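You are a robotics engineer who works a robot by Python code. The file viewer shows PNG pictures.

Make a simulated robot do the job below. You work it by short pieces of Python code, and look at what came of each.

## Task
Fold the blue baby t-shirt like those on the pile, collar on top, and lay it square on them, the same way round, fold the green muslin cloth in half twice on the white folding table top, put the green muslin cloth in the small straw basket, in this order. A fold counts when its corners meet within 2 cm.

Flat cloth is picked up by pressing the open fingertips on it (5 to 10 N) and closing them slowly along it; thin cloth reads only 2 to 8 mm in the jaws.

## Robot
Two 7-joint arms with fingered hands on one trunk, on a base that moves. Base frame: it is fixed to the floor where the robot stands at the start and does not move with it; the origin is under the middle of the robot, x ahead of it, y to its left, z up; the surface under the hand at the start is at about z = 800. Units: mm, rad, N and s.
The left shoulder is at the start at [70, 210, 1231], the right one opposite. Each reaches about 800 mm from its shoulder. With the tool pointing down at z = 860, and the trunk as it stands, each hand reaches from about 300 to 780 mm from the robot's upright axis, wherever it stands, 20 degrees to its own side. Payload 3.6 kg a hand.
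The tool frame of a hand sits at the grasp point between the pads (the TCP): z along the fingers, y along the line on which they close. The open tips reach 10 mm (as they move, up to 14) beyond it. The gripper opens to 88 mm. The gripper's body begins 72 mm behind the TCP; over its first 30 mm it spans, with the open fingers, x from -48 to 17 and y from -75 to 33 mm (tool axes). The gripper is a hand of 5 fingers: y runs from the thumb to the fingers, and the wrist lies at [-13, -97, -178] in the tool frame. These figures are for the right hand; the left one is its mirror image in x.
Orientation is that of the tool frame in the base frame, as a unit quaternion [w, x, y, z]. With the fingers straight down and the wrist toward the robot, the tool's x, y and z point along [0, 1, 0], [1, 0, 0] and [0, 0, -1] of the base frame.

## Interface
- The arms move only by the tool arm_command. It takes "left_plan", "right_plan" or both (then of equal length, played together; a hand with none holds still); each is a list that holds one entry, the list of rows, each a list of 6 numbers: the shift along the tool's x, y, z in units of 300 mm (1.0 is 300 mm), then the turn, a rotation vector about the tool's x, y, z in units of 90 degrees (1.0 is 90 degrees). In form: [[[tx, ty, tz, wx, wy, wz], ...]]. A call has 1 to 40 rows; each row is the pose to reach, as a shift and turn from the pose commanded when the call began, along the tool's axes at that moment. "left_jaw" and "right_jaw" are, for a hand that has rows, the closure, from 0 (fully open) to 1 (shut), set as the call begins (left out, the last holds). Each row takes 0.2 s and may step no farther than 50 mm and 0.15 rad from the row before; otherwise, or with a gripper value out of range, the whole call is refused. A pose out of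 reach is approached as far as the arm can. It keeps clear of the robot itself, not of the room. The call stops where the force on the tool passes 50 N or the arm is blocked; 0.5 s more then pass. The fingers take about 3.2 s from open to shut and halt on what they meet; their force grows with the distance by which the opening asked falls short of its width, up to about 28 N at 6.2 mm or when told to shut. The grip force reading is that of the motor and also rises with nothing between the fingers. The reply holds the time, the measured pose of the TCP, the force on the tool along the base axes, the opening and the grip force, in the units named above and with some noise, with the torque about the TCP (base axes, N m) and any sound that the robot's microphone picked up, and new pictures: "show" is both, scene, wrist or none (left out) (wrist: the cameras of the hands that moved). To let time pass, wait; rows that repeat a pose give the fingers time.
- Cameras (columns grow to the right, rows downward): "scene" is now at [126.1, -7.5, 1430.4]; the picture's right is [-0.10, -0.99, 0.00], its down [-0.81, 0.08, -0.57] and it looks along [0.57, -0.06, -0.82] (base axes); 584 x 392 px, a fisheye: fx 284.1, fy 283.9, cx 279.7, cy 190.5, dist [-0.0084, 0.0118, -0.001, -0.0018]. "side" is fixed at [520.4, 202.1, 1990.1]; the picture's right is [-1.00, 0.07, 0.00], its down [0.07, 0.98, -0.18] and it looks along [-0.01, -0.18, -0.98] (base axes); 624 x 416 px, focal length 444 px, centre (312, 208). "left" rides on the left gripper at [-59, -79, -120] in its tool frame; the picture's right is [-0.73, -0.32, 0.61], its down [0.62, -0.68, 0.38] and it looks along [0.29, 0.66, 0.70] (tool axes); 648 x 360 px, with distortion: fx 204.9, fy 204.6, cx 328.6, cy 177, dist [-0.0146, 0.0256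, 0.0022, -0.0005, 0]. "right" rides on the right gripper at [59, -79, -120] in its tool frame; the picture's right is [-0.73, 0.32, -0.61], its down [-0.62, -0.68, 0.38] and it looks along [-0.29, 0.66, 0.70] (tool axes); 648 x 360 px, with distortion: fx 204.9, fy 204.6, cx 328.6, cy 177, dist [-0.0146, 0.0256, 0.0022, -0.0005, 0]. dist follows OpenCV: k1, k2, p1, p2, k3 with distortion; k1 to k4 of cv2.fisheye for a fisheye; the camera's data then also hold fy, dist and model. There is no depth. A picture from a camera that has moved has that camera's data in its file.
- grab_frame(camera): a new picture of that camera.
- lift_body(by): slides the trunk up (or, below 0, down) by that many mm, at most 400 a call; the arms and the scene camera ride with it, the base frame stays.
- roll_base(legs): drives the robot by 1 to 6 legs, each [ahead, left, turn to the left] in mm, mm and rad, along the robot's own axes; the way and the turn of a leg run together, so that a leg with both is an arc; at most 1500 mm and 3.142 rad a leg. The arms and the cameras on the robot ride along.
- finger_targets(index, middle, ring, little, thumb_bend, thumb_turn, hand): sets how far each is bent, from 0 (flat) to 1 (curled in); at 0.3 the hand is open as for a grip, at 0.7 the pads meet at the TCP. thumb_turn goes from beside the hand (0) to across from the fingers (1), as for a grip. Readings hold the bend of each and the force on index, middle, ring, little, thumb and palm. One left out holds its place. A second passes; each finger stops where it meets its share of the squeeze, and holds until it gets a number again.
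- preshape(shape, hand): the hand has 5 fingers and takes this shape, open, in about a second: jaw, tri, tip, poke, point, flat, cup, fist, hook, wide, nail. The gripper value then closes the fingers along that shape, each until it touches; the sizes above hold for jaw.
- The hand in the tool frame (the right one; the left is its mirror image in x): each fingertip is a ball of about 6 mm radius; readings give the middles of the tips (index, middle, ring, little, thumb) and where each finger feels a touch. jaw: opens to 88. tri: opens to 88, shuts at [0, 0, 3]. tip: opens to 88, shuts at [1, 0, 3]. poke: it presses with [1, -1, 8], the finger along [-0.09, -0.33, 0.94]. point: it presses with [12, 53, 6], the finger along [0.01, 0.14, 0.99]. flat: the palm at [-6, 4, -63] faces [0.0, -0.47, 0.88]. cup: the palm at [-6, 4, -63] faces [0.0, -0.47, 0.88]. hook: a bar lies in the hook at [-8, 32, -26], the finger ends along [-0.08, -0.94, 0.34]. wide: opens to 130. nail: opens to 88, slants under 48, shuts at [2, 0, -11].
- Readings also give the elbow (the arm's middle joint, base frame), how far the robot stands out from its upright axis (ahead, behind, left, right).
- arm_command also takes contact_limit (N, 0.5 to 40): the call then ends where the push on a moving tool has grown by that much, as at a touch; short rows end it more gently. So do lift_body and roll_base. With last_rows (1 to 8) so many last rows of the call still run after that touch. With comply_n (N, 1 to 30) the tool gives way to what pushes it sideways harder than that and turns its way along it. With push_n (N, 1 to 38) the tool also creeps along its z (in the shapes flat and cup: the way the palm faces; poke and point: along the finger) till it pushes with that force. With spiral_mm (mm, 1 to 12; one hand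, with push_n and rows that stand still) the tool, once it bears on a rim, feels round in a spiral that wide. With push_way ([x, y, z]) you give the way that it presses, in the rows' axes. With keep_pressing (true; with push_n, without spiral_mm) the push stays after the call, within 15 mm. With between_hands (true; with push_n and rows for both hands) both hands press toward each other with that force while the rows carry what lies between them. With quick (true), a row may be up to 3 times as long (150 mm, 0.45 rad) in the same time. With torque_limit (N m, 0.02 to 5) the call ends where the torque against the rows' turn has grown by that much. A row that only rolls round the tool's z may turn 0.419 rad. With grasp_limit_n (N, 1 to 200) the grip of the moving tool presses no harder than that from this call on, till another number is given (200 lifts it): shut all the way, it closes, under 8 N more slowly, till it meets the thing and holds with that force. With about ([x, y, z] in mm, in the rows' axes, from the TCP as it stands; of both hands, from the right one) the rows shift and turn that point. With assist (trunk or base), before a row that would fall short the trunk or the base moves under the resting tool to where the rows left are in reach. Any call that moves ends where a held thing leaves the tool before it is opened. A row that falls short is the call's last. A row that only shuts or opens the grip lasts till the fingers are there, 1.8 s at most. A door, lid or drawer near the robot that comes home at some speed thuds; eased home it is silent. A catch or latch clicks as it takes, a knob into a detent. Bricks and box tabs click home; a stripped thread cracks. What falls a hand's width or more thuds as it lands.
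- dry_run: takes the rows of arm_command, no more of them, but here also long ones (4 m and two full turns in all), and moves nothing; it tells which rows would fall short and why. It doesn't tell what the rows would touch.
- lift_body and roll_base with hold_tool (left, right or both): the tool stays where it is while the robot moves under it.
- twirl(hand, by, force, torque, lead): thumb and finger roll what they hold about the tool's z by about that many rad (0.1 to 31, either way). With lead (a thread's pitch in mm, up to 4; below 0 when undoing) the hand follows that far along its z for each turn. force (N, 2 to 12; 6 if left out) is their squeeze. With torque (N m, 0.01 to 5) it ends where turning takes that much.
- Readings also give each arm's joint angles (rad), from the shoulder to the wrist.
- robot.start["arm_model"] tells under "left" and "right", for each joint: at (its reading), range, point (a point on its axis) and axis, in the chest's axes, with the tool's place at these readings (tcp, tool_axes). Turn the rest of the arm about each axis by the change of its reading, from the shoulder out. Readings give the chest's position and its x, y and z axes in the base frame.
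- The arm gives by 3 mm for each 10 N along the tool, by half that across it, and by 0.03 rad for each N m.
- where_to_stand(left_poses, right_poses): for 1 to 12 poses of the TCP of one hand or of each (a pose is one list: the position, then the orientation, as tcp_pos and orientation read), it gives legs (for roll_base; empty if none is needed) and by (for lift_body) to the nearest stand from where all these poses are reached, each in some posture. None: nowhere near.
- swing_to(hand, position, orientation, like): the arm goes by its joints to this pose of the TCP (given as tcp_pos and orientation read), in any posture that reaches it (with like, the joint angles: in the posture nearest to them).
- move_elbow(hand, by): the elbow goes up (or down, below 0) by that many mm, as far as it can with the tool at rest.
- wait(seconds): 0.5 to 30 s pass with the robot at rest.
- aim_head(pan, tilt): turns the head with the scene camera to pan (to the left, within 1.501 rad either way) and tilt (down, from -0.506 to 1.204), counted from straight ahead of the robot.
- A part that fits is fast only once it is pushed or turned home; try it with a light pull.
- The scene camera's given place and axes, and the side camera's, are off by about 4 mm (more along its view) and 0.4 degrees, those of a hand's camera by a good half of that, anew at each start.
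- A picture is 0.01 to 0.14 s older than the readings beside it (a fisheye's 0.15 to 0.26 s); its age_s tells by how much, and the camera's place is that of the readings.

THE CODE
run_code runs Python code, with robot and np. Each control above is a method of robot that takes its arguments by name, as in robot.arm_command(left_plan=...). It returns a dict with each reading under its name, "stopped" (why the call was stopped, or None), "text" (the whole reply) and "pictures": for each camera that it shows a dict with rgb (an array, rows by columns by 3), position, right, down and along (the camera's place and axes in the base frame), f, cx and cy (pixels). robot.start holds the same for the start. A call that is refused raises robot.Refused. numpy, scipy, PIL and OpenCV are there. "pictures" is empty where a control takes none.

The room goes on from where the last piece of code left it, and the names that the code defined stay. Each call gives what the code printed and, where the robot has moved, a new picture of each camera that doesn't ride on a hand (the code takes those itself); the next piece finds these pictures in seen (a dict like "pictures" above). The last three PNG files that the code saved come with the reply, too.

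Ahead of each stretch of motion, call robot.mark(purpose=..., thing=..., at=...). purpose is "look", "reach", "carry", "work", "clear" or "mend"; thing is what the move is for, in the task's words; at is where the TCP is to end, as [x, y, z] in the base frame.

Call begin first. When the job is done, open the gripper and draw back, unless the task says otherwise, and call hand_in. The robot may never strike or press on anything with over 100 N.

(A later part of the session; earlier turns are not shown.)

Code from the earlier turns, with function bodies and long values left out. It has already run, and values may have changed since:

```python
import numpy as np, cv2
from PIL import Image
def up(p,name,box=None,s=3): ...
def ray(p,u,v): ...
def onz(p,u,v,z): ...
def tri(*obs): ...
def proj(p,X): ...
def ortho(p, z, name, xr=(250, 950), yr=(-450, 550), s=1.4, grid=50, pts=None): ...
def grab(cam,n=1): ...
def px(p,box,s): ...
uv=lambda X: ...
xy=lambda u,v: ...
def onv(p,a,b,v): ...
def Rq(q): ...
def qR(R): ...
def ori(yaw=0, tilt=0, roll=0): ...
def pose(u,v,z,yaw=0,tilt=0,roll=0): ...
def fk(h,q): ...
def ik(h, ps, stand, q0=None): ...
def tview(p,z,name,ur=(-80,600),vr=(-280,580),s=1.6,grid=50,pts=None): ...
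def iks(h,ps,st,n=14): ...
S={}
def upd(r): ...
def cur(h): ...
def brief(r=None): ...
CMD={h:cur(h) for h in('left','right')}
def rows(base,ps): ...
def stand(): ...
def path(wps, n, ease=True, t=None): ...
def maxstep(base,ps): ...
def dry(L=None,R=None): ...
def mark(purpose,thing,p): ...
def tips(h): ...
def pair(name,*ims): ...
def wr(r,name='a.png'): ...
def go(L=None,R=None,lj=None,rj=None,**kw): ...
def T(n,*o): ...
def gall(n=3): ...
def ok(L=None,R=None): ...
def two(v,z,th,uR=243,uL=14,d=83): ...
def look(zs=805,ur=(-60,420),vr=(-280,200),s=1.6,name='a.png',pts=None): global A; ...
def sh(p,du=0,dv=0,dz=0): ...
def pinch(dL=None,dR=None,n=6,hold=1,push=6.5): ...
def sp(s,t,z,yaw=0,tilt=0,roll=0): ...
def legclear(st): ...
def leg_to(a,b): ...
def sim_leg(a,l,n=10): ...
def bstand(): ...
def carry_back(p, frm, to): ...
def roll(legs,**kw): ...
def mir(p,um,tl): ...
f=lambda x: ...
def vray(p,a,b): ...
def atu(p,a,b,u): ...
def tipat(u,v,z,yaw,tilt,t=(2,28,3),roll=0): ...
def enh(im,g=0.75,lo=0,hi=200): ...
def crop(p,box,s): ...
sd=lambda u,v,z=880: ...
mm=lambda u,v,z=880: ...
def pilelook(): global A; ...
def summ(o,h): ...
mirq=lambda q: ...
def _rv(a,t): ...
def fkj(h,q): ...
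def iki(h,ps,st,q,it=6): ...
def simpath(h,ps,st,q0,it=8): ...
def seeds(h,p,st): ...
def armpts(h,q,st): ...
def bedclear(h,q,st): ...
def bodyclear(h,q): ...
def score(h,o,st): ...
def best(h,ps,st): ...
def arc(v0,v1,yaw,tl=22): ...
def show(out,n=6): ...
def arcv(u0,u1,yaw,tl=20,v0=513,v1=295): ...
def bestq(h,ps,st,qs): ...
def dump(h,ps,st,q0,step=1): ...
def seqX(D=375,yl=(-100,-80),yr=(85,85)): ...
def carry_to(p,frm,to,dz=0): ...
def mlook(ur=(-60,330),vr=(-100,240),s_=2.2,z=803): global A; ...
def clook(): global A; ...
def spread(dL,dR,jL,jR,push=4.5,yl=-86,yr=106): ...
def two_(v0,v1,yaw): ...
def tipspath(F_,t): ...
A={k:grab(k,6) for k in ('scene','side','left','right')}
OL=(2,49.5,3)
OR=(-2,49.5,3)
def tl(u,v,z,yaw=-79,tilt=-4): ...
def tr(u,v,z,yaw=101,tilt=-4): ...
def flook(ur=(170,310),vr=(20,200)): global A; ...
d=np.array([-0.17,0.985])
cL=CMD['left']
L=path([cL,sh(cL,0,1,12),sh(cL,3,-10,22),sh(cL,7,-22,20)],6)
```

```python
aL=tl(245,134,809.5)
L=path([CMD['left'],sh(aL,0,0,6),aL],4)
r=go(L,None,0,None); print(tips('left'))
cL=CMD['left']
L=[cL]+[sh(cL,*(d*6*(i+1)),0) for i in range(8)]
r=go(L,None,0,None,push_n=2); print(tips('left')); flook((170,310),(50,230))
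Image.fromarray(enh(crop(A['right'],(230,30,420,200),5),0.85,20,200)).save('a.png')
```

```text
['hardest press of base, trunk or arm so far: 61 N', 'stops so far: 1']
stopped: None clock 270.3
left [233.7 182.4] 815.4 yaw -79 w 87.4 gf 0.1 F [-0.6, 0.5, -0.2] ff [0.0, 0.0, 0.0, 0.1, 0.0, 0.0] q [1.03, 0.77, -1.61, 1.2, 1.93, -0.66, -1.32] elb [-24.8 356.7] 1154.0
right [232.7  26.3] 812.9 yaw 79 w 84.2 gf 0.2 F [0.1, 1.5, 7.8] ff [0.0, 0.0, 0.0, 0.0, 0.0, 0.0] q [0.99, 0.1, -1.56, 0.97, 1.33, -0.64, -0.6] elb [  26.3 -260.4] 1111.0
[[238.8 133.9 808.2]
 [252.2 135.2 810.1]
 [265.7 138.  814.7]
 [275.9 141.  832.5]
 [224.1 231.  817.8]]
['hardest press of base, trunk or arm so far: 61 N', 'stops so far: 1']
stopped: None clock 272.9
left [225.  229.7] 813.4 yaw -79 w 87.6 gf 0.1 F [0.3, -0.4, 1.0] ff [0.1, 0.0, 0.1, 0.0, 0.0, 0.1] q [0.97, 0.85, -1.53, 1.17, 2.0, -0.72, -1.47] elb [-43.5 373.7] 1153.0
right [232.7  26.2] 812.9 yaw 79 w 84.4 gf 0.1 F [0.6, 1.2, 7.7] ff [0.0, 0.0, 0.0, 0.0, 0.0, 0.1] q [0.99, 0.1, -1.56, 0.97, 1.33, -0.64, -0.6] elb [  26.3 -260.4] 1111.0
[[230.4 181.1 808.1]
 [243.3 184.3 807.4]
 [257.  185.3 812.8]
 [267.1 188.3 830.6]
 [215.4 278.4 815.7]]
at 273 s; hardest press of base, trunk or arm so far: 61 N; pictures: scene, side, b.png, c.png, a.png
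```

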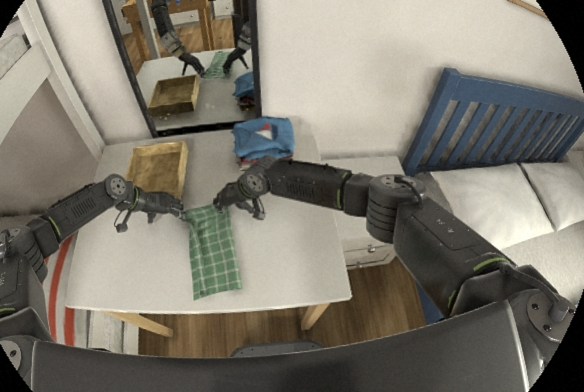

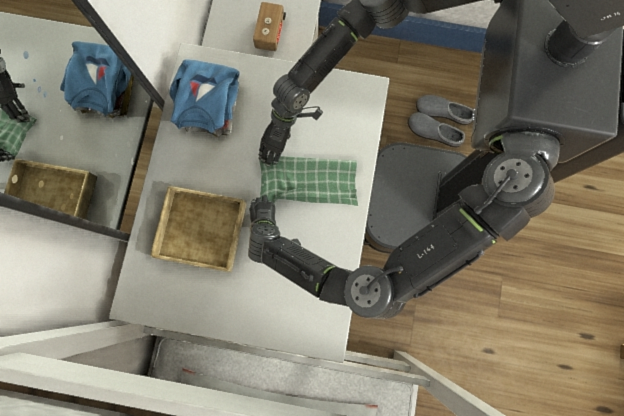

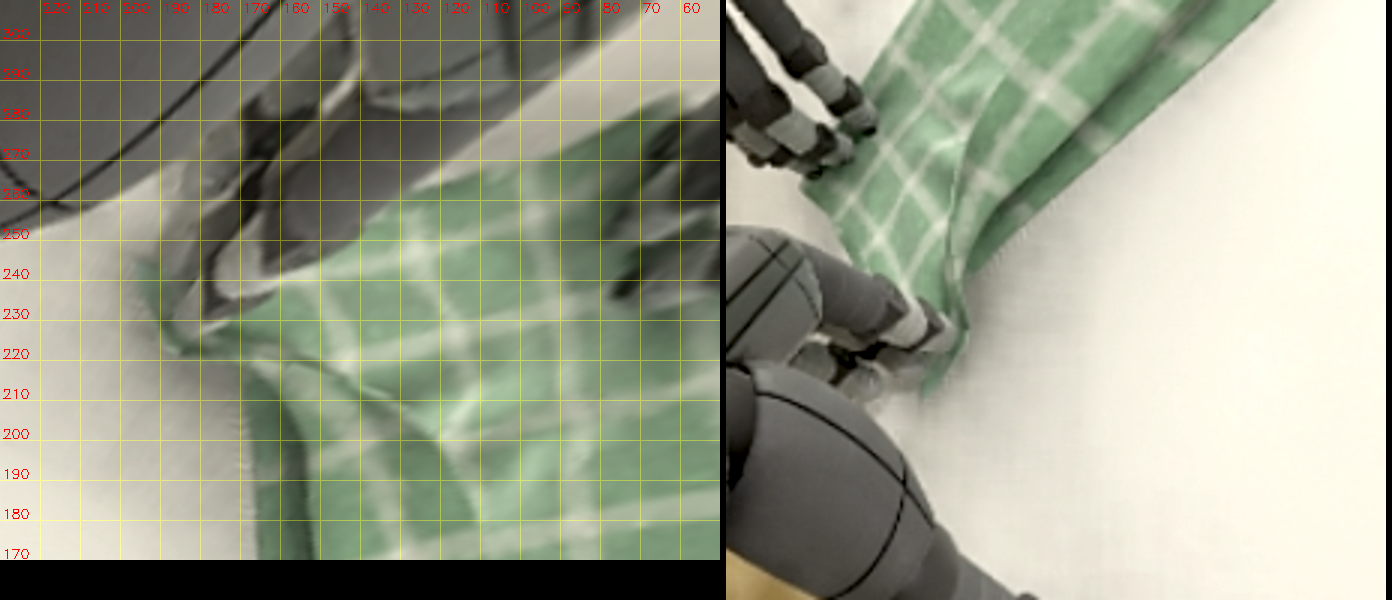

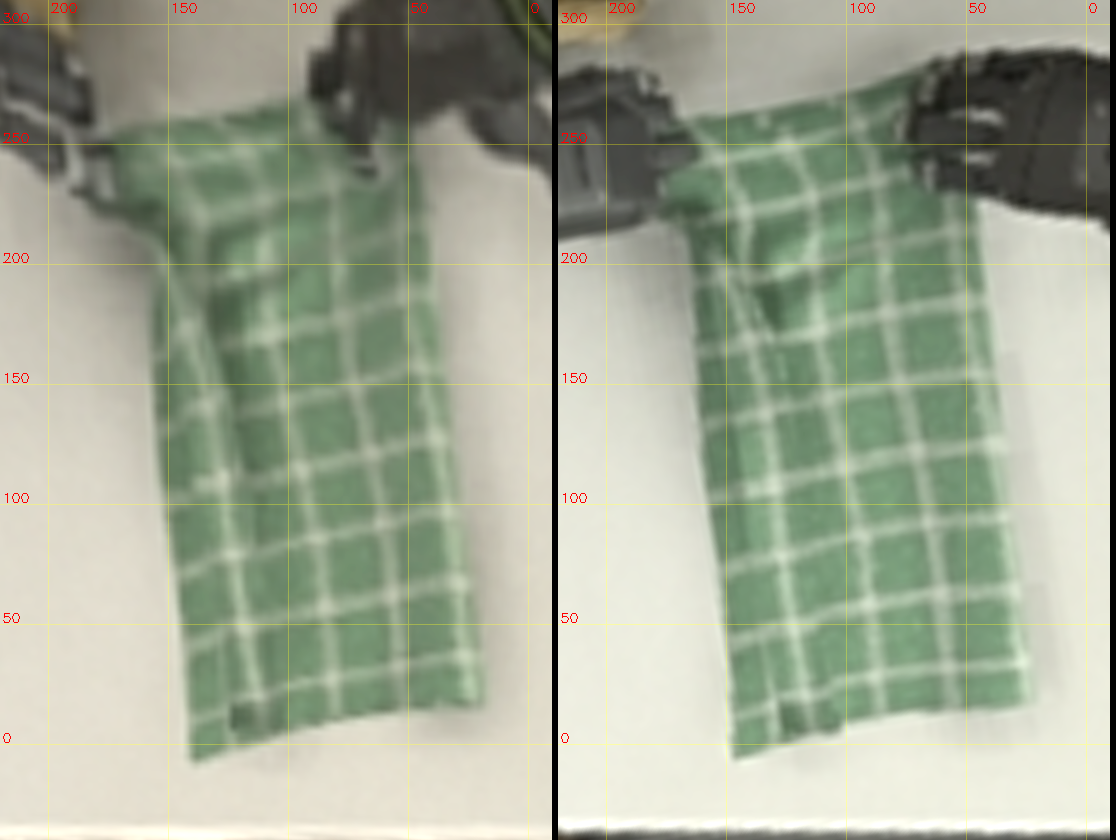

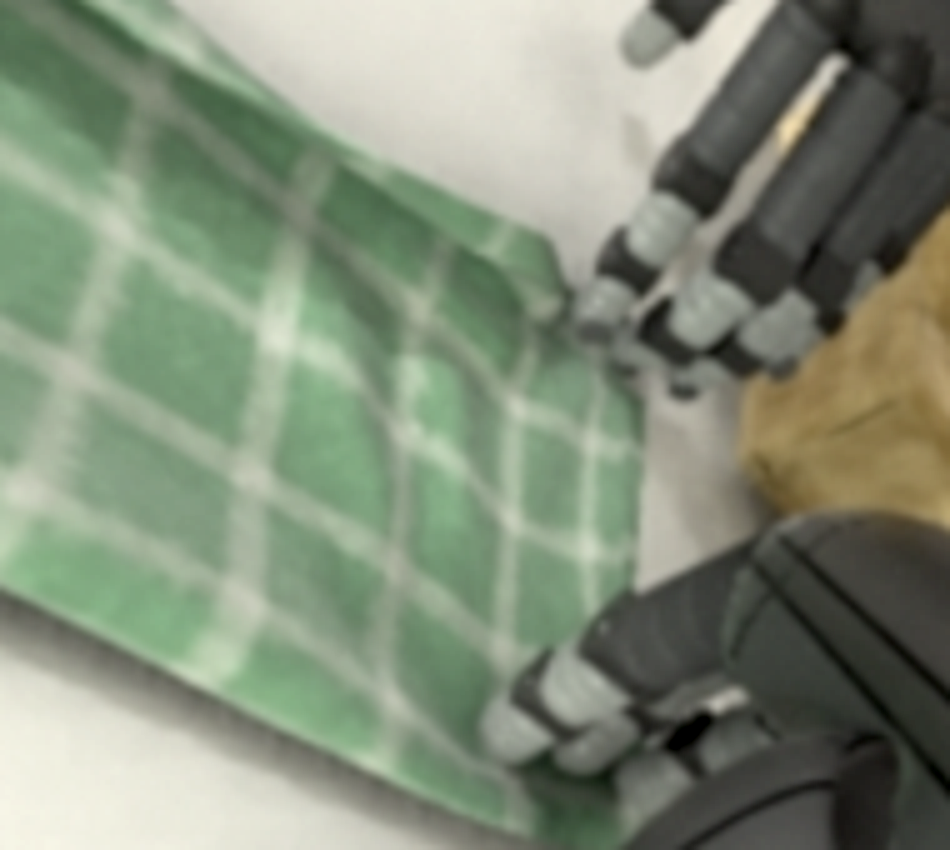

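```python
flook()
Image.fromarray(np.array(Image.fromarray(A['scene']['rgb']).resize((1168,784),Image.BICUBIC))).save('a.png')
print(tips('left'),tips('right'))
print(OL,OR)
print(S['left_joints'] if 'left_joints' in S else [k for k in S.keys()])
```

```text
[[230.4 181.1 808.1]
 [243.3 184.3 807.4]
 [257.  185.3 812.8]
 [267.1 188.3 830.6]
 [215.4 278.4 815.7]] [[237.1  66.9 805.8]
 [251.7  73.3 807.6]
 [265.9  71.7 812.4]
 [276.1  66.6 829.7]
 [222.2 -23.1 815. ]]
(2, 49.5, 3) (-2, 49.5, 3)
['stopped', 'text', 'clock', 'left_tcp_pos', 'left_orientation', 'left_force', 'left_wrist_torque', 'left_width', 'left_gripper_force', 'left_shape', 'left_bend', 'left_finger forces', 'left_fingertips', 'left_joint angles', 'left_elbow', 'right_tcp_pos', 'right_orientation', 'right_force', 'right_wrist_torque', 'right_width', 'right_gripper_force', 'right_shape', 'right_bend', 'right_finger forces', 'right_fingertips', 'right_joint angles', 'right_elbow', 'trunk travel left (down, up)', 'robot x, y, heading', 'stands out', 'chest position', 'chest axes', 'head pan, tilt', 'arm_model', "left joints allow a turn about the tool's z of", "right joints allow a turn about the tool's z of", 'left_mean force', 'right_mean force', 'left_touch', 'right_touch', 'stopped in row 7 (left hand)', 'stopped in row 6 (left hand)', 'the right upper arm leant on something, up to 66 N', 'hardest press of base, trunk or arm so far', 'stops so far', 'the right upper arm leant on something, up to 17 N', 'right_still pressing with']
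at 273 s; hardest press of base, trunk or arm so far: 61 N; pictures: b.png, c.png, a.png
```

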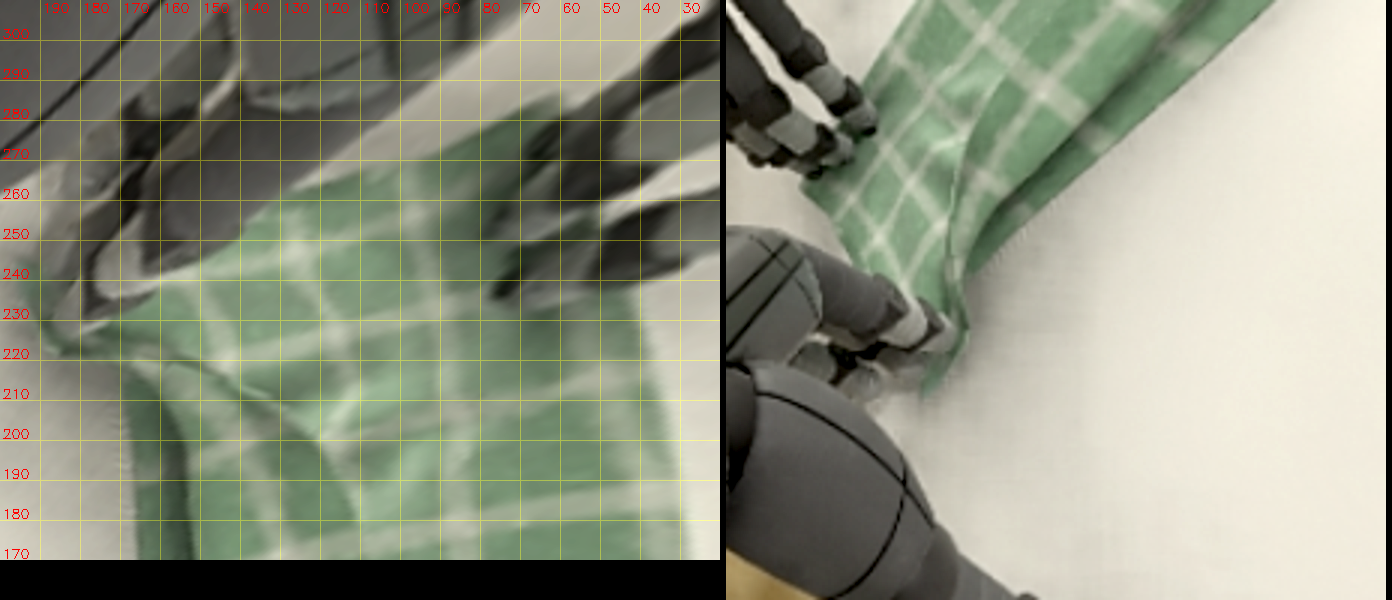

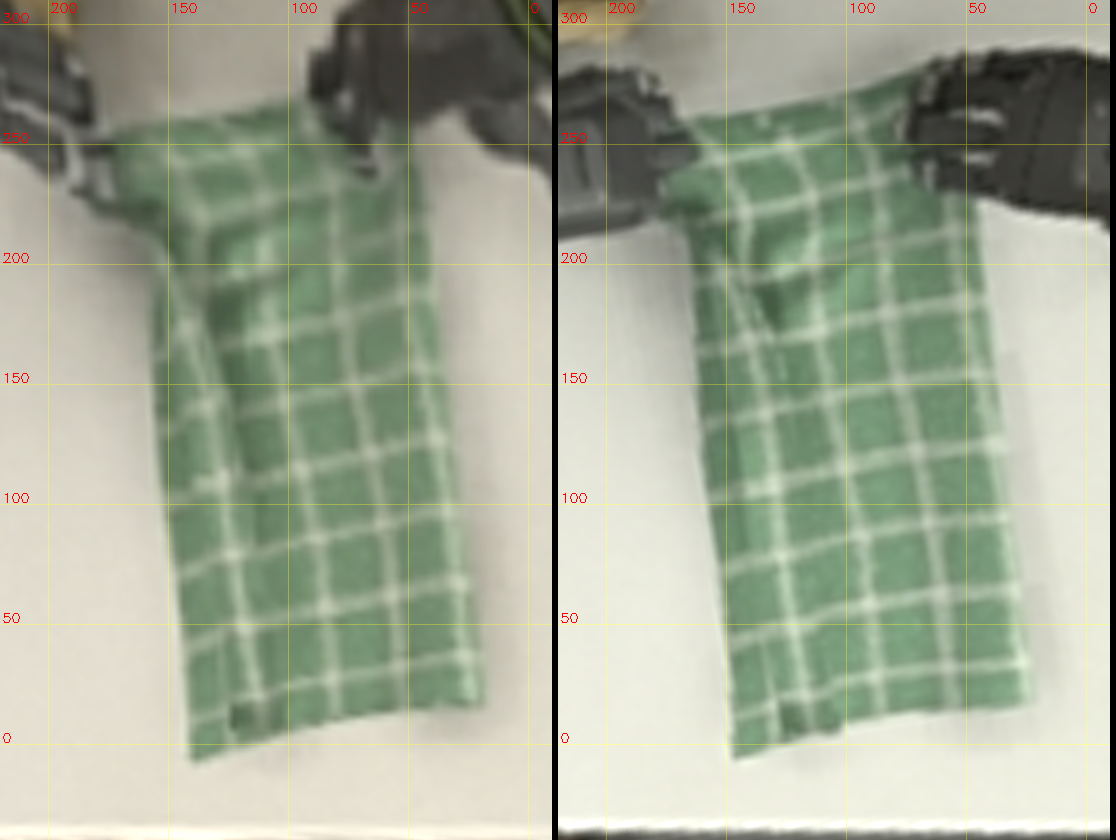

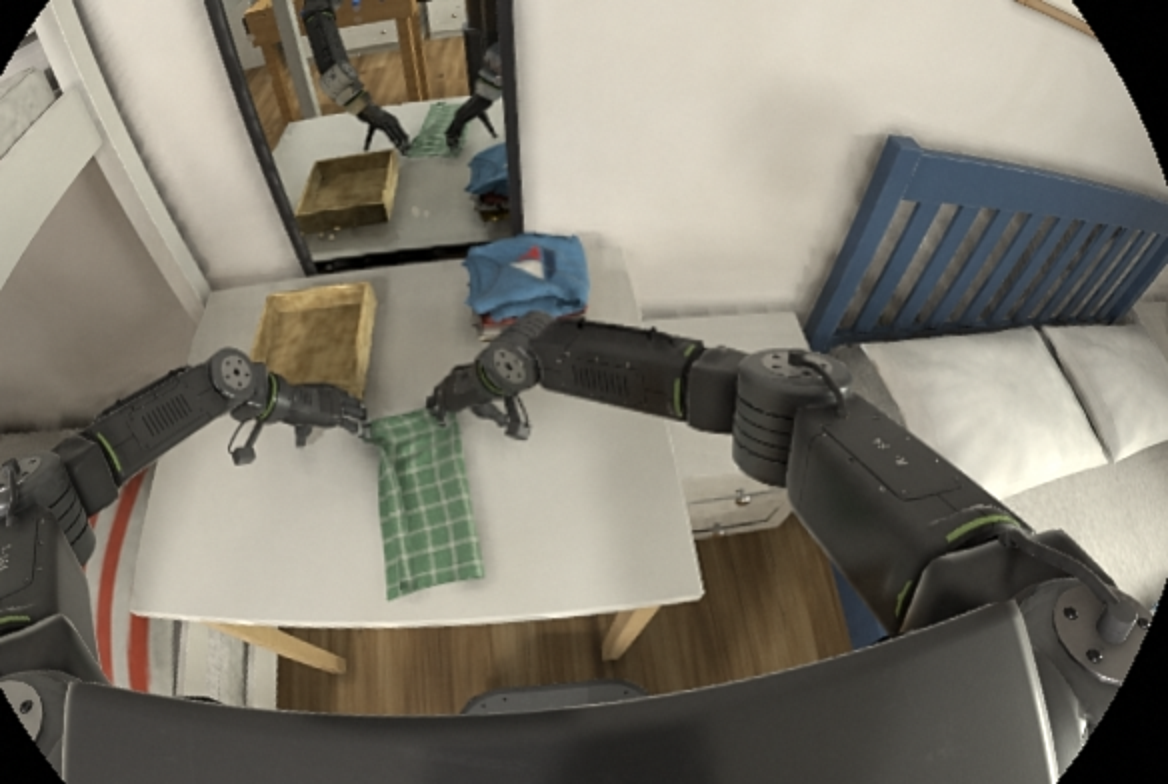

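```python
st=(*bstand(),S['chest position'][2]); print(st)
qL=S['left_joint angles']; qR=S['right_joint angles']; print(np.round(qL,2),np.round(qR,2))
for yl,yr in((-70,79),(-79,90),(-79,101),(-70,65)):
    L=path([CMD['left'],sh(CMD['left'],0,3,28),tl(130,140,858,yl),tl(16,110,835,yl)],12)
    R=path([CMD['right'],sh(CMD['right'],0,0,28),tr(135,64,856,(79+yr)/2),tr(24,66,835,yr)],12)
    oL=simpath('left',L+[tl(14,108,810,yl),tl(2,150,810,yl)],st,qL); oR=simpath('right',R+[tr(22,68,810,yr)],st,qR)
    print(yl,yr); print(summ(oL,'left'),np.round(oL[-1][0],2)); print(summ(oR,'right'),np.round(oR[-1][0],2))
```

```text
(np.float64(-305.5), np.float64(-42.8), np.float64(-0.3762292836749189), 1279.3)
[ 0.97  0.85 -1.53  1.17  2.   -0.72 -1.47] [ 0.99  0.1  -1.56  0.97  1.33 -0.64 -0.6 ]
-70 79
err 0 marg 0.33(j4) elb v 378..456 z 1160..1206 u -164..-46 [ 0.78  1.31 -1.81  2.1   0.6  -0.31 -0.02]
err 0 marg 0.50(j6) elb v -350..-258 z 1072..1130 u -31..27 [ 0.8   0.39 -1.71  1.85  0.48 -0.86  0.28]
-79 90
err 0 marg 0.38(j4) elb v 377..454 z 1160..1204 u -152..-46 [ 0.91  1.29 -1.9   2.04  1.05 -0.29 -0.55]
err 0 marg 0.51(j2) elb v -350..-258 z 1086..1130 u -18..27 [ 0.87  0.39 -1.74  1.79  0.7  -0.76 -0.01]
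-79 101
err 0 marg 0.38(j4) elb v 377..454 z 1160..1204 u -152..-46 [ 0.91  1.29 -1.9   2.04  1.05 -0.29 -0.55]
err 0 marg 0.50(j2) elb v -345..-258 z 1098..1130 u -6..27 [ 0.93  0.37 -1.76  1.72  0.96 -0.71 -0.35]
-70 65
err 0 marg 0.33(j4) elb v 378..456 z 1160..1206 u -164..-46 [ 0.78  1.31 -1.81  2.1   0.6  -0.31 -0.02]
err 0 marg 0.33(j6) elb v -343..-259 z 1056..1130 u -45..27 [ 0.73  0.36 -1.7   1.89  0.26 -1.02  0.6 ]
at 273 s; hardest press of base, trunk or arm so far: 61 N; pictures: none, as the robot has not moved
```

```python
yl,yr=-75,90
L=path([CMD['left'],sh(CMD['left'],0,1,28),tl(130,140,860,yl),tl(16,110,836,yl)],13)
R=[CMD['right']]*2+path([CMD['right'],sh(CMD['right'],0,0,28),tr(135,62,858,(79+yr)/2),tr(24,62,836,yr)],11)
if ok(L,R):
    mark('mend','green muslin cloth',L[-1]); r=go(L,R,0,0)
    print(tips('left'),tips('right'))
    A=gall(6)
    pair('a.png',enh(crop(A['left'],(230,40,490,300),3),0.75,0,200),enh(crop(A['right'],(160,40,420,300),3),0.85,0,220))
    pair('c.png',enh(tview(A['scene'],805,None,(-40,310),(-10,220),2.4),0.9,0,230),enh(tview(A['side'],805,None,(-40,310),(-10,220),2.4),0.9,0,230))
    pair('b.png',enh(tview(A['left'],806,None,(-40,130),(10,190),4,grid=10),0.9,0,200),enh(tview(A['right'],806,None,(-40,130),(10,190),4,grid=10),0.9,0,220))
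```

```text
['hardest press of base, trunk or arm so far: 61 N', 'stops so far: 1']
stopped: None clock 276.1
left [  2.3 157. ] 843.3 yaw -76 w 87.6 gf 0.1 F [0.0, 0.2, 0.4] ff [0.1, 0.0, 0.0, 0.0, 0.0, 0.1] q [0.82, 1.26, -1.73, 2.18, 0.77, -0.47, -0.18] elb [-144.5  447.3] 1193.0
right [22.5 12.9] 841.4 yaw 90 w 87.2 gf 0.1 F [1.2, -0.1, 0.3] ff [0.0, 0.0, 0.0, 0.1, 0.0, 0.1] q [0.89, 0.42, -1.7, 1.9, 0.7, -0.85, 0.02] elb [  -8.5 -355.8] 1091.0
[[ 10.7 108.8 837.7]
 [ 23.5 112.  836.9]
 [ 37.  114.7 842.2]
 [ 47.2 118.2 859.8]
 [-10.3 204.9 845.9]] [[ 18.5  62.6 834.6]
 [ 31.5  62.8 835.2]
 [ 45.7  64.2 839.9]
 [ 56.7  61.6 857.3]
 [ 22.3 -37.4 844.5]]
at 276 s; hardest press of base, trunk or arm so far: 61 N; pictures: scene, side, a.png, c.png, b.png
```

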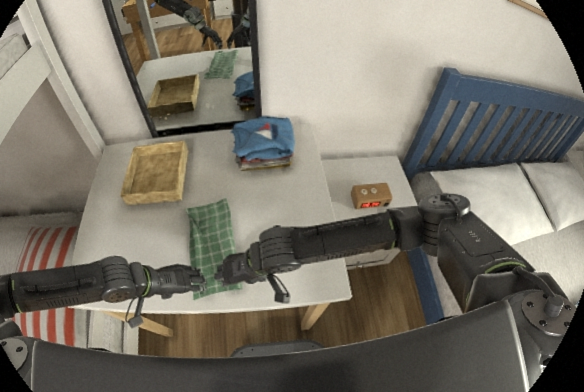

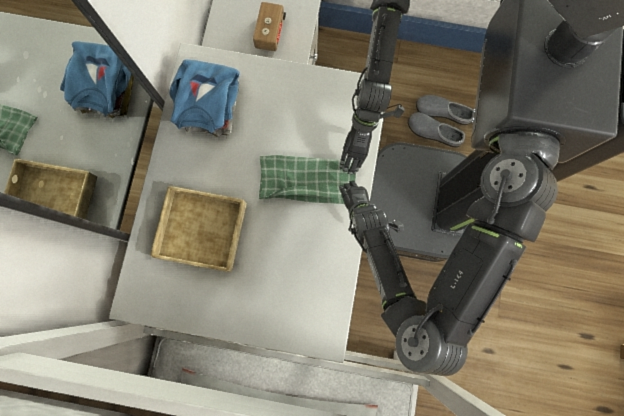

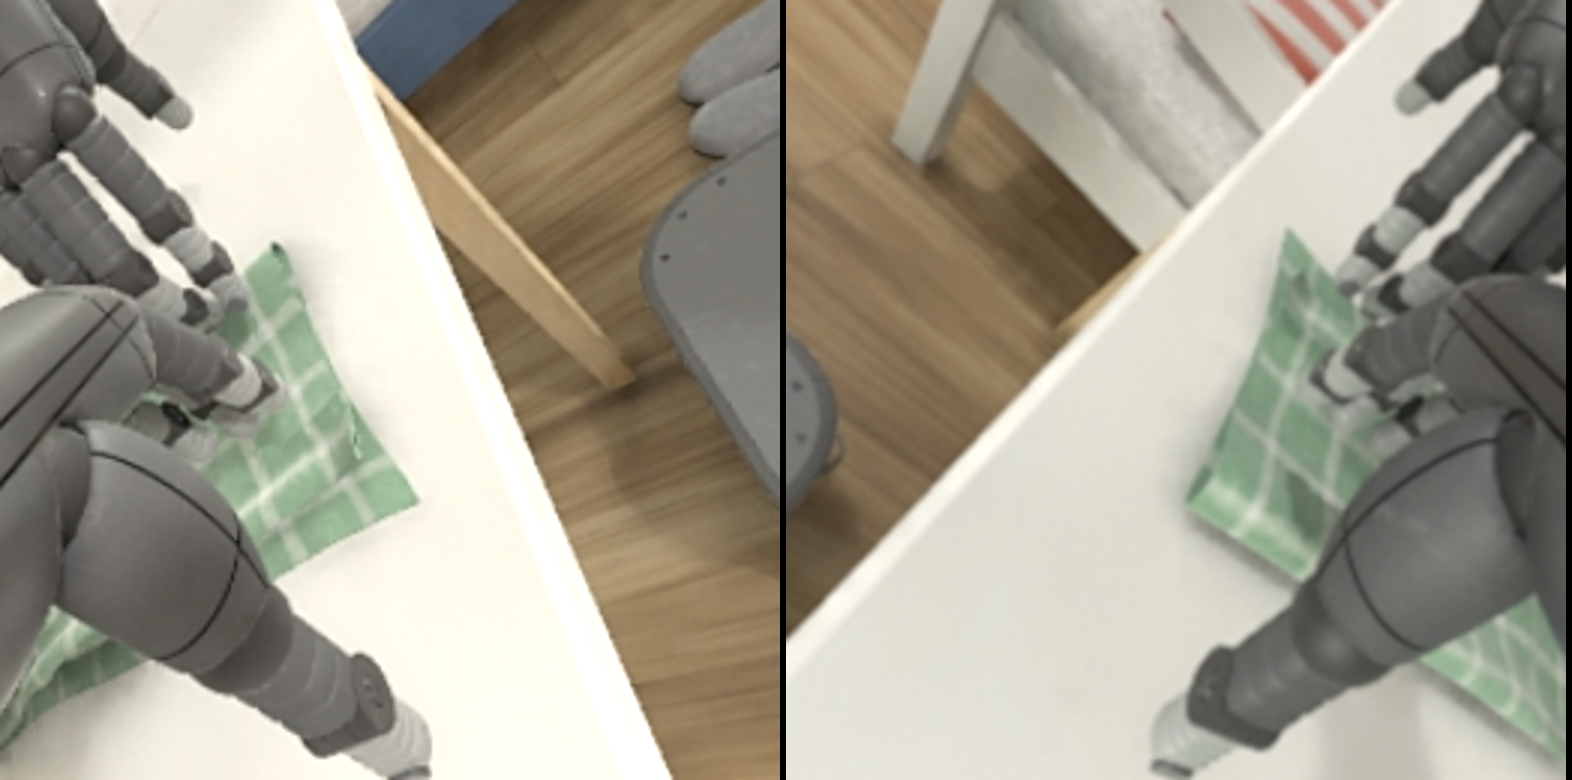

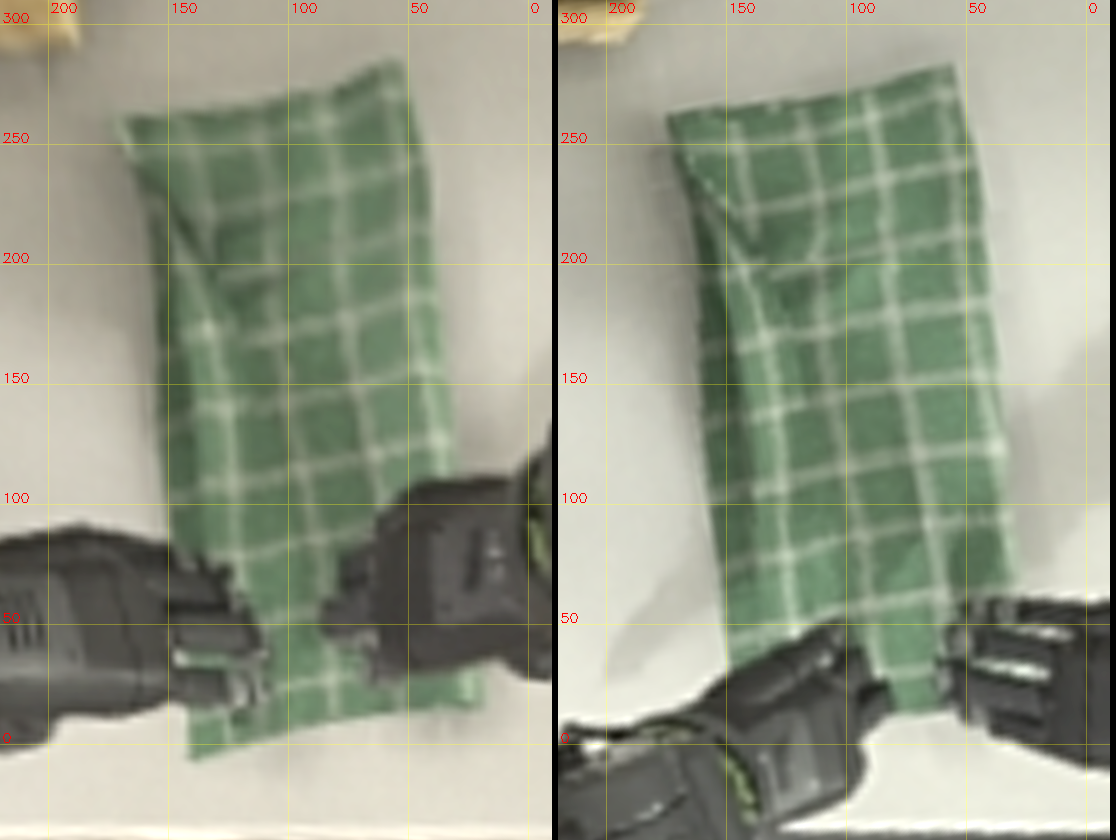

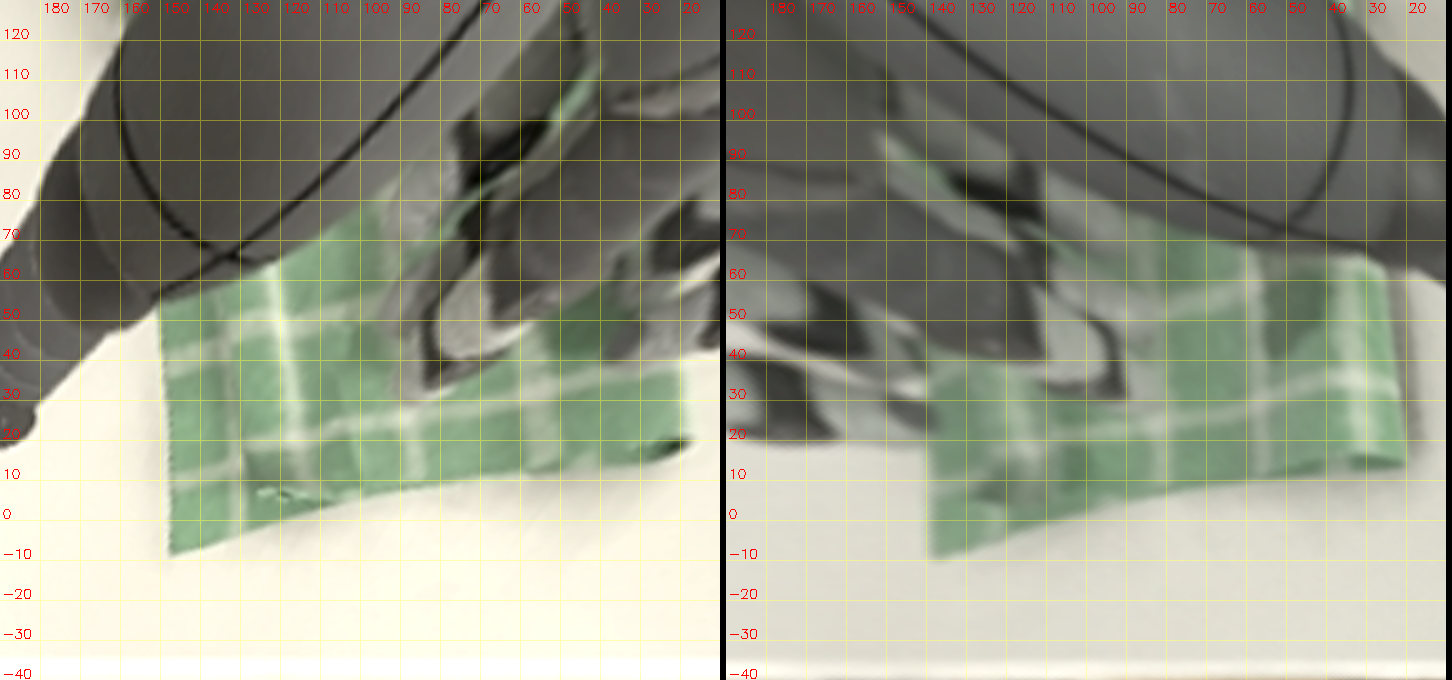

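```python
pair('a.png',enh(crop(A['left'],(290,150,380,240),8),1.0,60,220),enh(crop(A['right'],(300,105,370,175),10),1.0,50,220))
pair('b.png',enh(tview(A['left'],808,None,(-20,70),(70,160),8,grid=10),1.0,60,220),enh(tview(A['right'],808,None,(-20,70),(70,160),8,grid=10),1.0,50,220))
```

```text
at 276 s; hardest press of base, trunk or arm so far: 61 N; pictures: a.png, b.png
```

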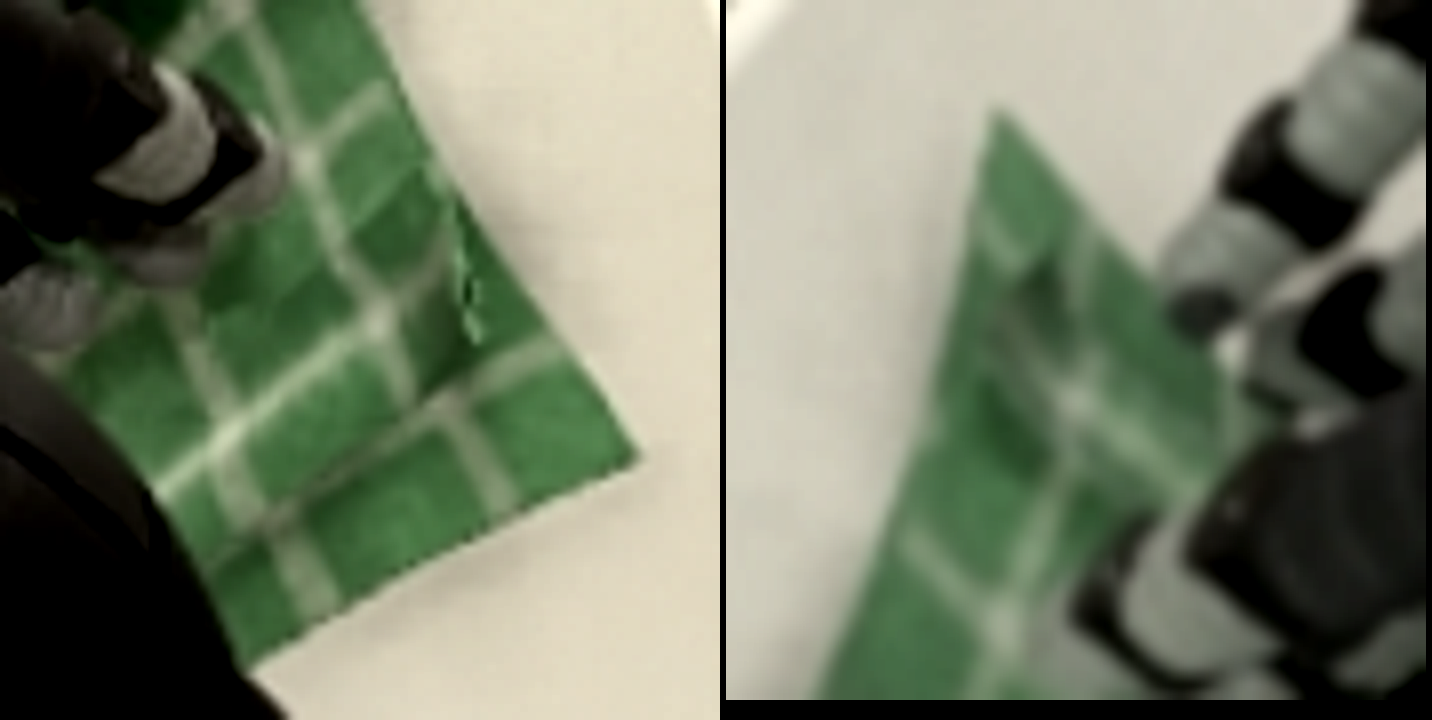

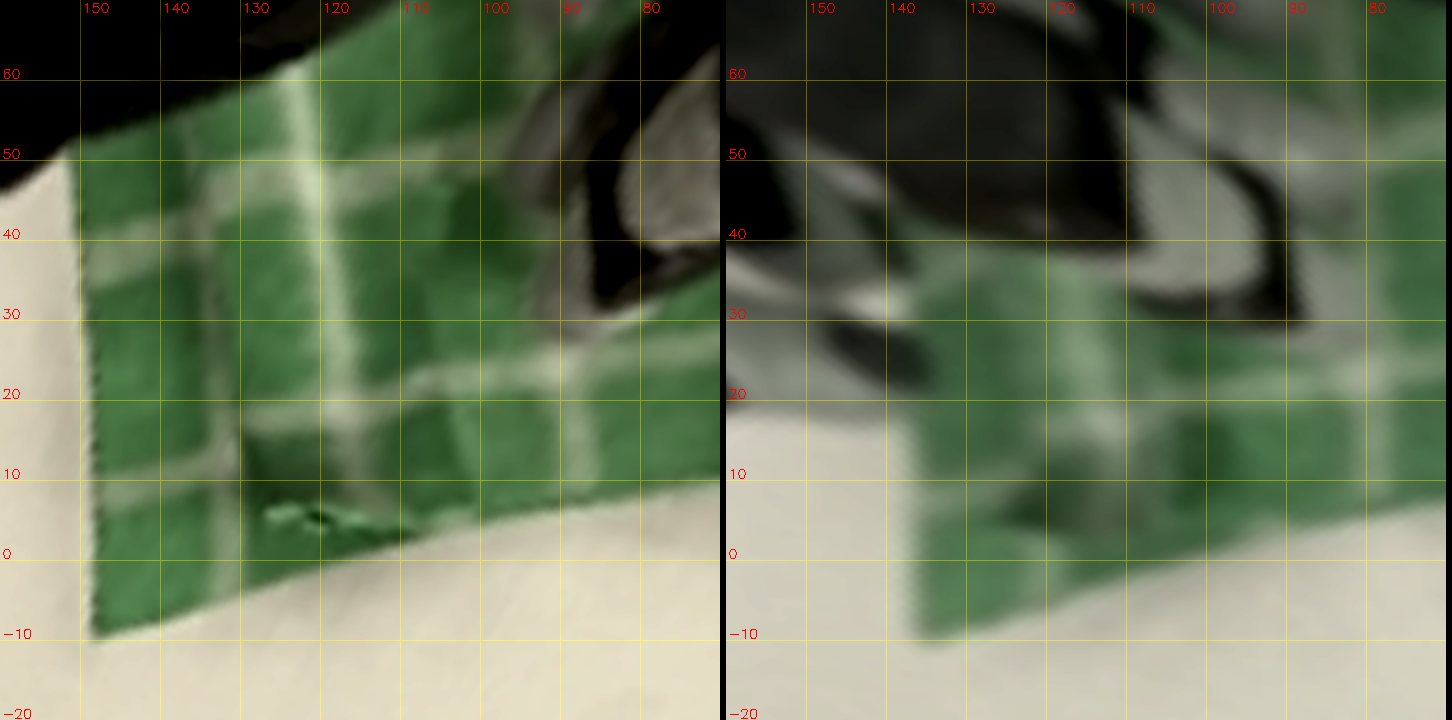

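```python
R=path([CMD['right'],tr(28,61,811,yr)],4)
L=path([CMD['left'],tl(19,104,817,yl)],4)
if ok(L,R):
    mark('mend','green muslin cloth',L[-1]); r=go(L,R,0,0)
    r=go(None,[CMD['right']]*4,None,0,push_n=7,keep_pressing=True)
    print(tips('left'),tips('right'))
    A=gall(4)
    pair('a.png',enh(crop(A['left'],(270,120,410,260),5),1.0,40,220),enh(crop(A['right'],(270,100,400,230),5),1.0,30,220))
    pair('b.png',enh(tview(A['left'],805,None,(-30,80),(40,170),5,grid=10),1.0,40,220),enh(tview(A['right'],805,None,(-30,80),(40,170),5,grid=10),1.0,30,220))
```

```text
['hardest press of base, trunk or arm so far: 61 N', 'stops so far: 1']
stopped: None clock 277.3
left [  4.4 150.7] 824.1 yaw -76 w 87.6 gf 0.1 F [0.0, -0.3, 0.2] ff [0.0, 0.0, 0.1, 0.0, 0.0, 0.0] q [0.78, 1.21, -1.72, 2.12, 0.72, -0.45, -0.14] elb [-136.5  440. ] 1179.0
right [25.8 11.7] 816.3 yaw 91 w 87.2 gf 0.1 F [0.5, -0.1, 0.8] ff [0.0, 0.1, 0.0, 0.1, 0.0, 0.1] q [0.86, 0.4, -1.72, 1.82, 0.69, -0.79, -0.01] elb [ -14.5 -352.2] 1083.0
right off the last row by 5.0
['hardest press of base, trunk or arm so far: 61 N', 'stops so far: 1']
stopped: None clock 278.5
left [  4.2 150.3] 824.2 yaw -76 w 87.6 gf 0.2 F [0.2, -0.3, 0.2] ff [0.0, 0.0, 0.0, 0.1, 0.0, 0.1] q [0.78, 1.21, -1.72, 2.12, 0.72, -0.45, -0.14] elb [-136.5  440. ] 1179.0
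right [26.3 11.7] 812.2 yaw 90 w 87.6 gf 0.1 F [-0.5, -1.5, 8.0] ff [0.0, 0.0, 0.0, 0.0, 0.0, 0.0] q [0.85, 0.4, -1.72, 1.8, 0.69, -0.76, -0.02] elb [ -15.5 -352.4] 1081.0
[[ 12.6 102.1 818.6]
 [ 25.4 105.3 817.8]
 [ 38.9 108.  823.1]
 [ 49.1 111.5 840.7]
 [ -8.4 198.2 826.8]] [[ 22.3  61.5 806. ]
 [ 35.2  61.7 806.6]
 [ 49.5  63.  811.2]
 [ 60.5  60.2 828.6]
 [ 26.1 -38.7 814.7]]
at 279 s; hardest press of base, trunk or arm so far: 61 N; pictures: scene, side, a.png, b.png
```

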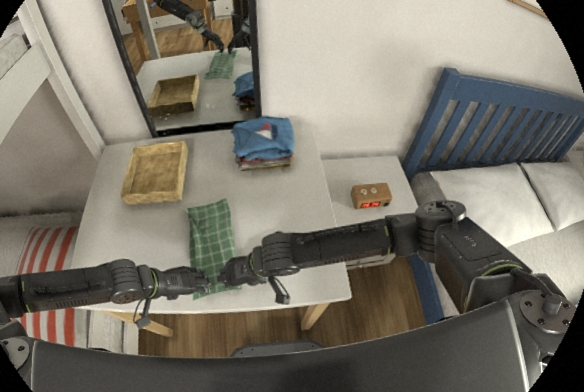

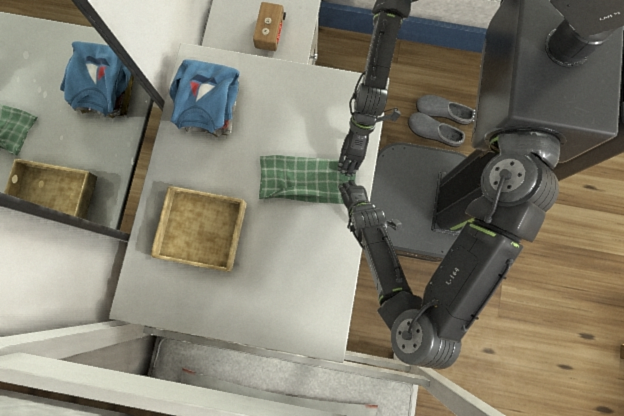

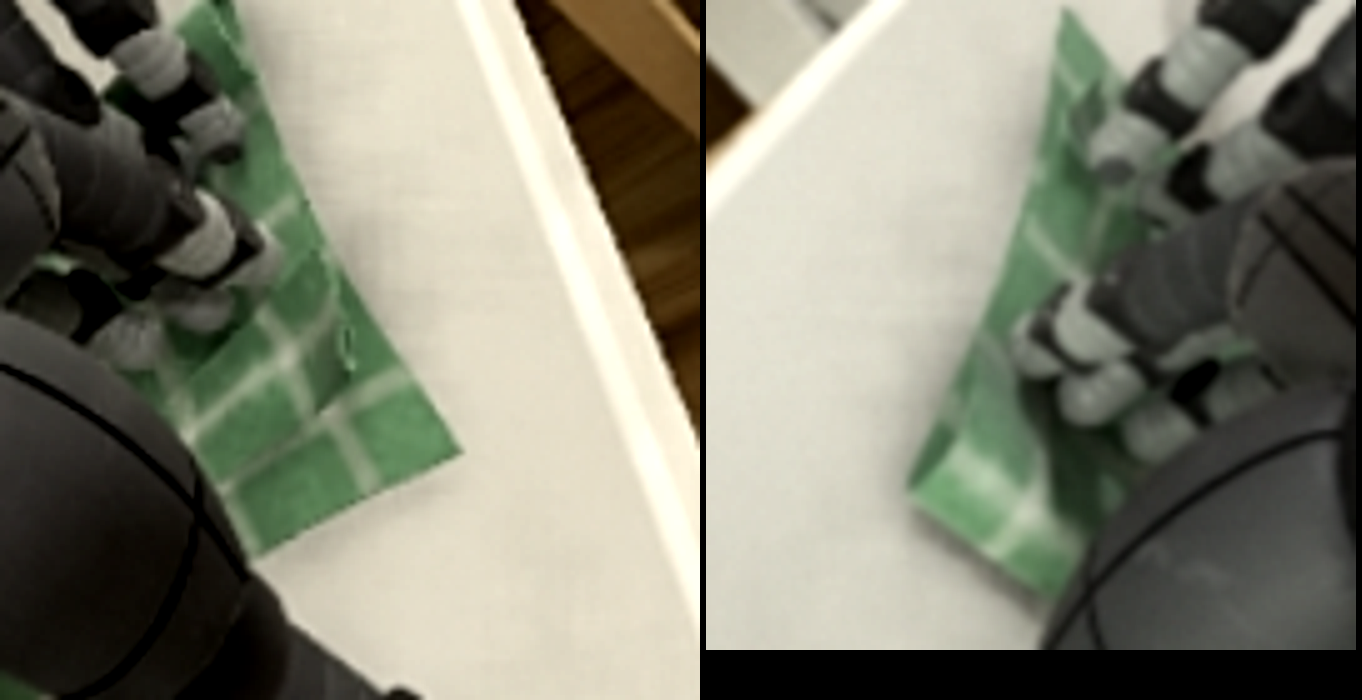

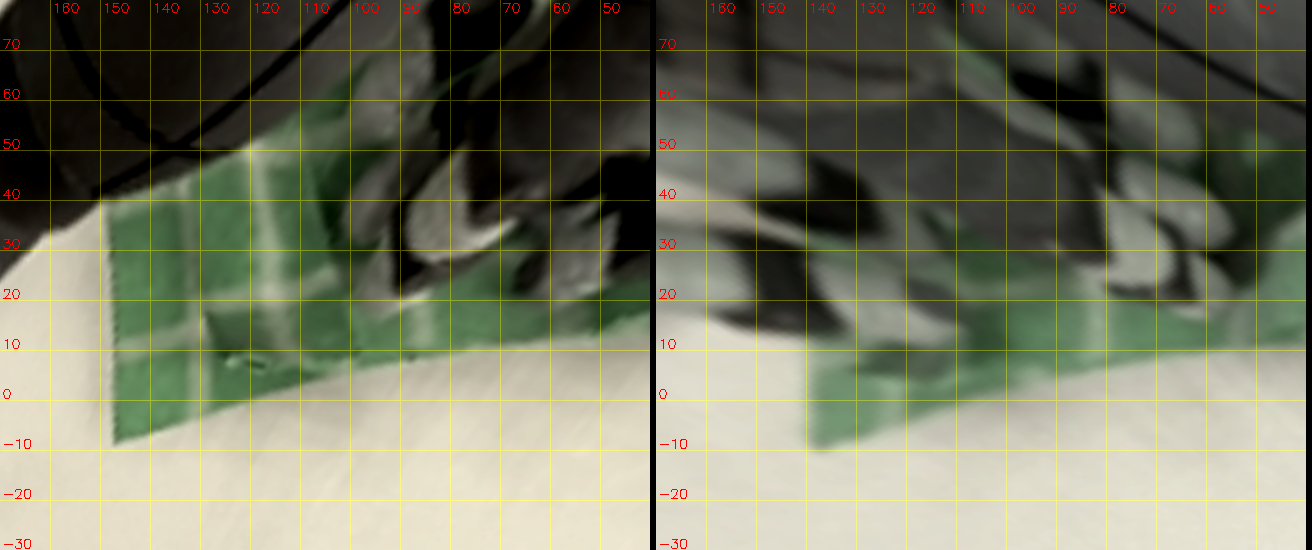

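```python
p0=sh(CMD['left'],0.5,-1,-7.5)
r=go(path([CMD['left'],p0],2),None,0,None)
d2=np.array([-0.2,0.98])
L=[sh(p0,*(d2*5*i)) for i in range(0,7)]
r=go(L,None,0,None,push_n=2.5)
print(tips('left'),tips('right'))
def nlook():
    global A
    A=gall(5)
    pair('a.png',enh(crop(A['left'],(270,120,410,260),5),1.0,40,220),enh(crop(A['right'],(270,100,400,230),5),1.0,30,220))
    pair('b.png',enh(tview(A['left'],805,None,(-30,80),(40,180),5,grid=10),1.0,40,220),enh(tview(A['right'],805,None,(-30,80),(40,180),5,grid=10),1.0,30,220))
    pair('c.png',enh(tview(A['scene'],805,None,(-40,310),(-10,220),2.4),0.9,0,230),enh(tview(A['side'],805,None,(-40,310),(-10,220),2.4),0.9,0,230))
nlook()
```

```text
['hardest press of base, trunk or arm so far: 61 N', 'stops so far: 1']
stopped: None clock 279.6
left [  4.9 149.6] 816.4 yaw -76 w 87.6 gf 0.0 F [0.3, 0.5, -0.1] ff [0.0, 0.0, 0.0, 0.0, 0.1, 0.1] q [0.76, 1.19, -1.72, 2.09, 0.72, -0.44, -0.14] elb [-134.8  437.3] 1174.0
right [26.5 11.7] 812.3 yaw 91 w 87.7 gf 0.0 F [-0.5, -1.0, 7.2] ff [0.0, 0.1, 0.0, 0.0, 0.1, 0.0] q [0.85, 0.41, -1.72, 1.8, 0.69, -0.76, -0.03] elb [ -15.5 -352.4] 1081.0
['hardest press of base, trunk or arm so far: 61 N', 'stops so far: 1']
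stopped: None clock 281.7
left [ -1.  179.6] 813.5 yaw -76 w 87.0 gf 0.1 F [0.6, -0.3, 1.1] ff [0.0, 0.1, 0.0, 0.0, 0.1, 0.0] q [0.8, 1.26, -1.78, 2.07, 0.82, -0.35, -0.27] elb [-146.4  446.8] 1190.0
right [26.7 12. ] 812.1 yaw 90 w 85.1 gf 0.1 F [-0.1, 0.8, 7.2] ff [0.0, 0.1, 0.0, 0.0, 0.0, 0.1] q [0.85, 0.4, -1.72, 1.8, 0.69, -0.76, -0.03] elb [ -15.5 -352.4] 1081.0
[[  7.3 131.4 808.1]
 [ 22.3 133.9 807.3]
 [ 33.7 137.3 812.6]
 [ 43.9 140.9 830.2]
 [-13.6 227.5 815.9]] [[ 22.4  61.4 806.3]
 [ 35.6  62.  806.6]
 [ 49.8  63.3 811.3]
 [ 60.8  60.5 828.7]
 [ 26.5 -38.4 814.5]]
at 282 s; hardest press of base, trunk or arm so far: 61 N; pictures: scene, side, a.png, b.png, c.png
```

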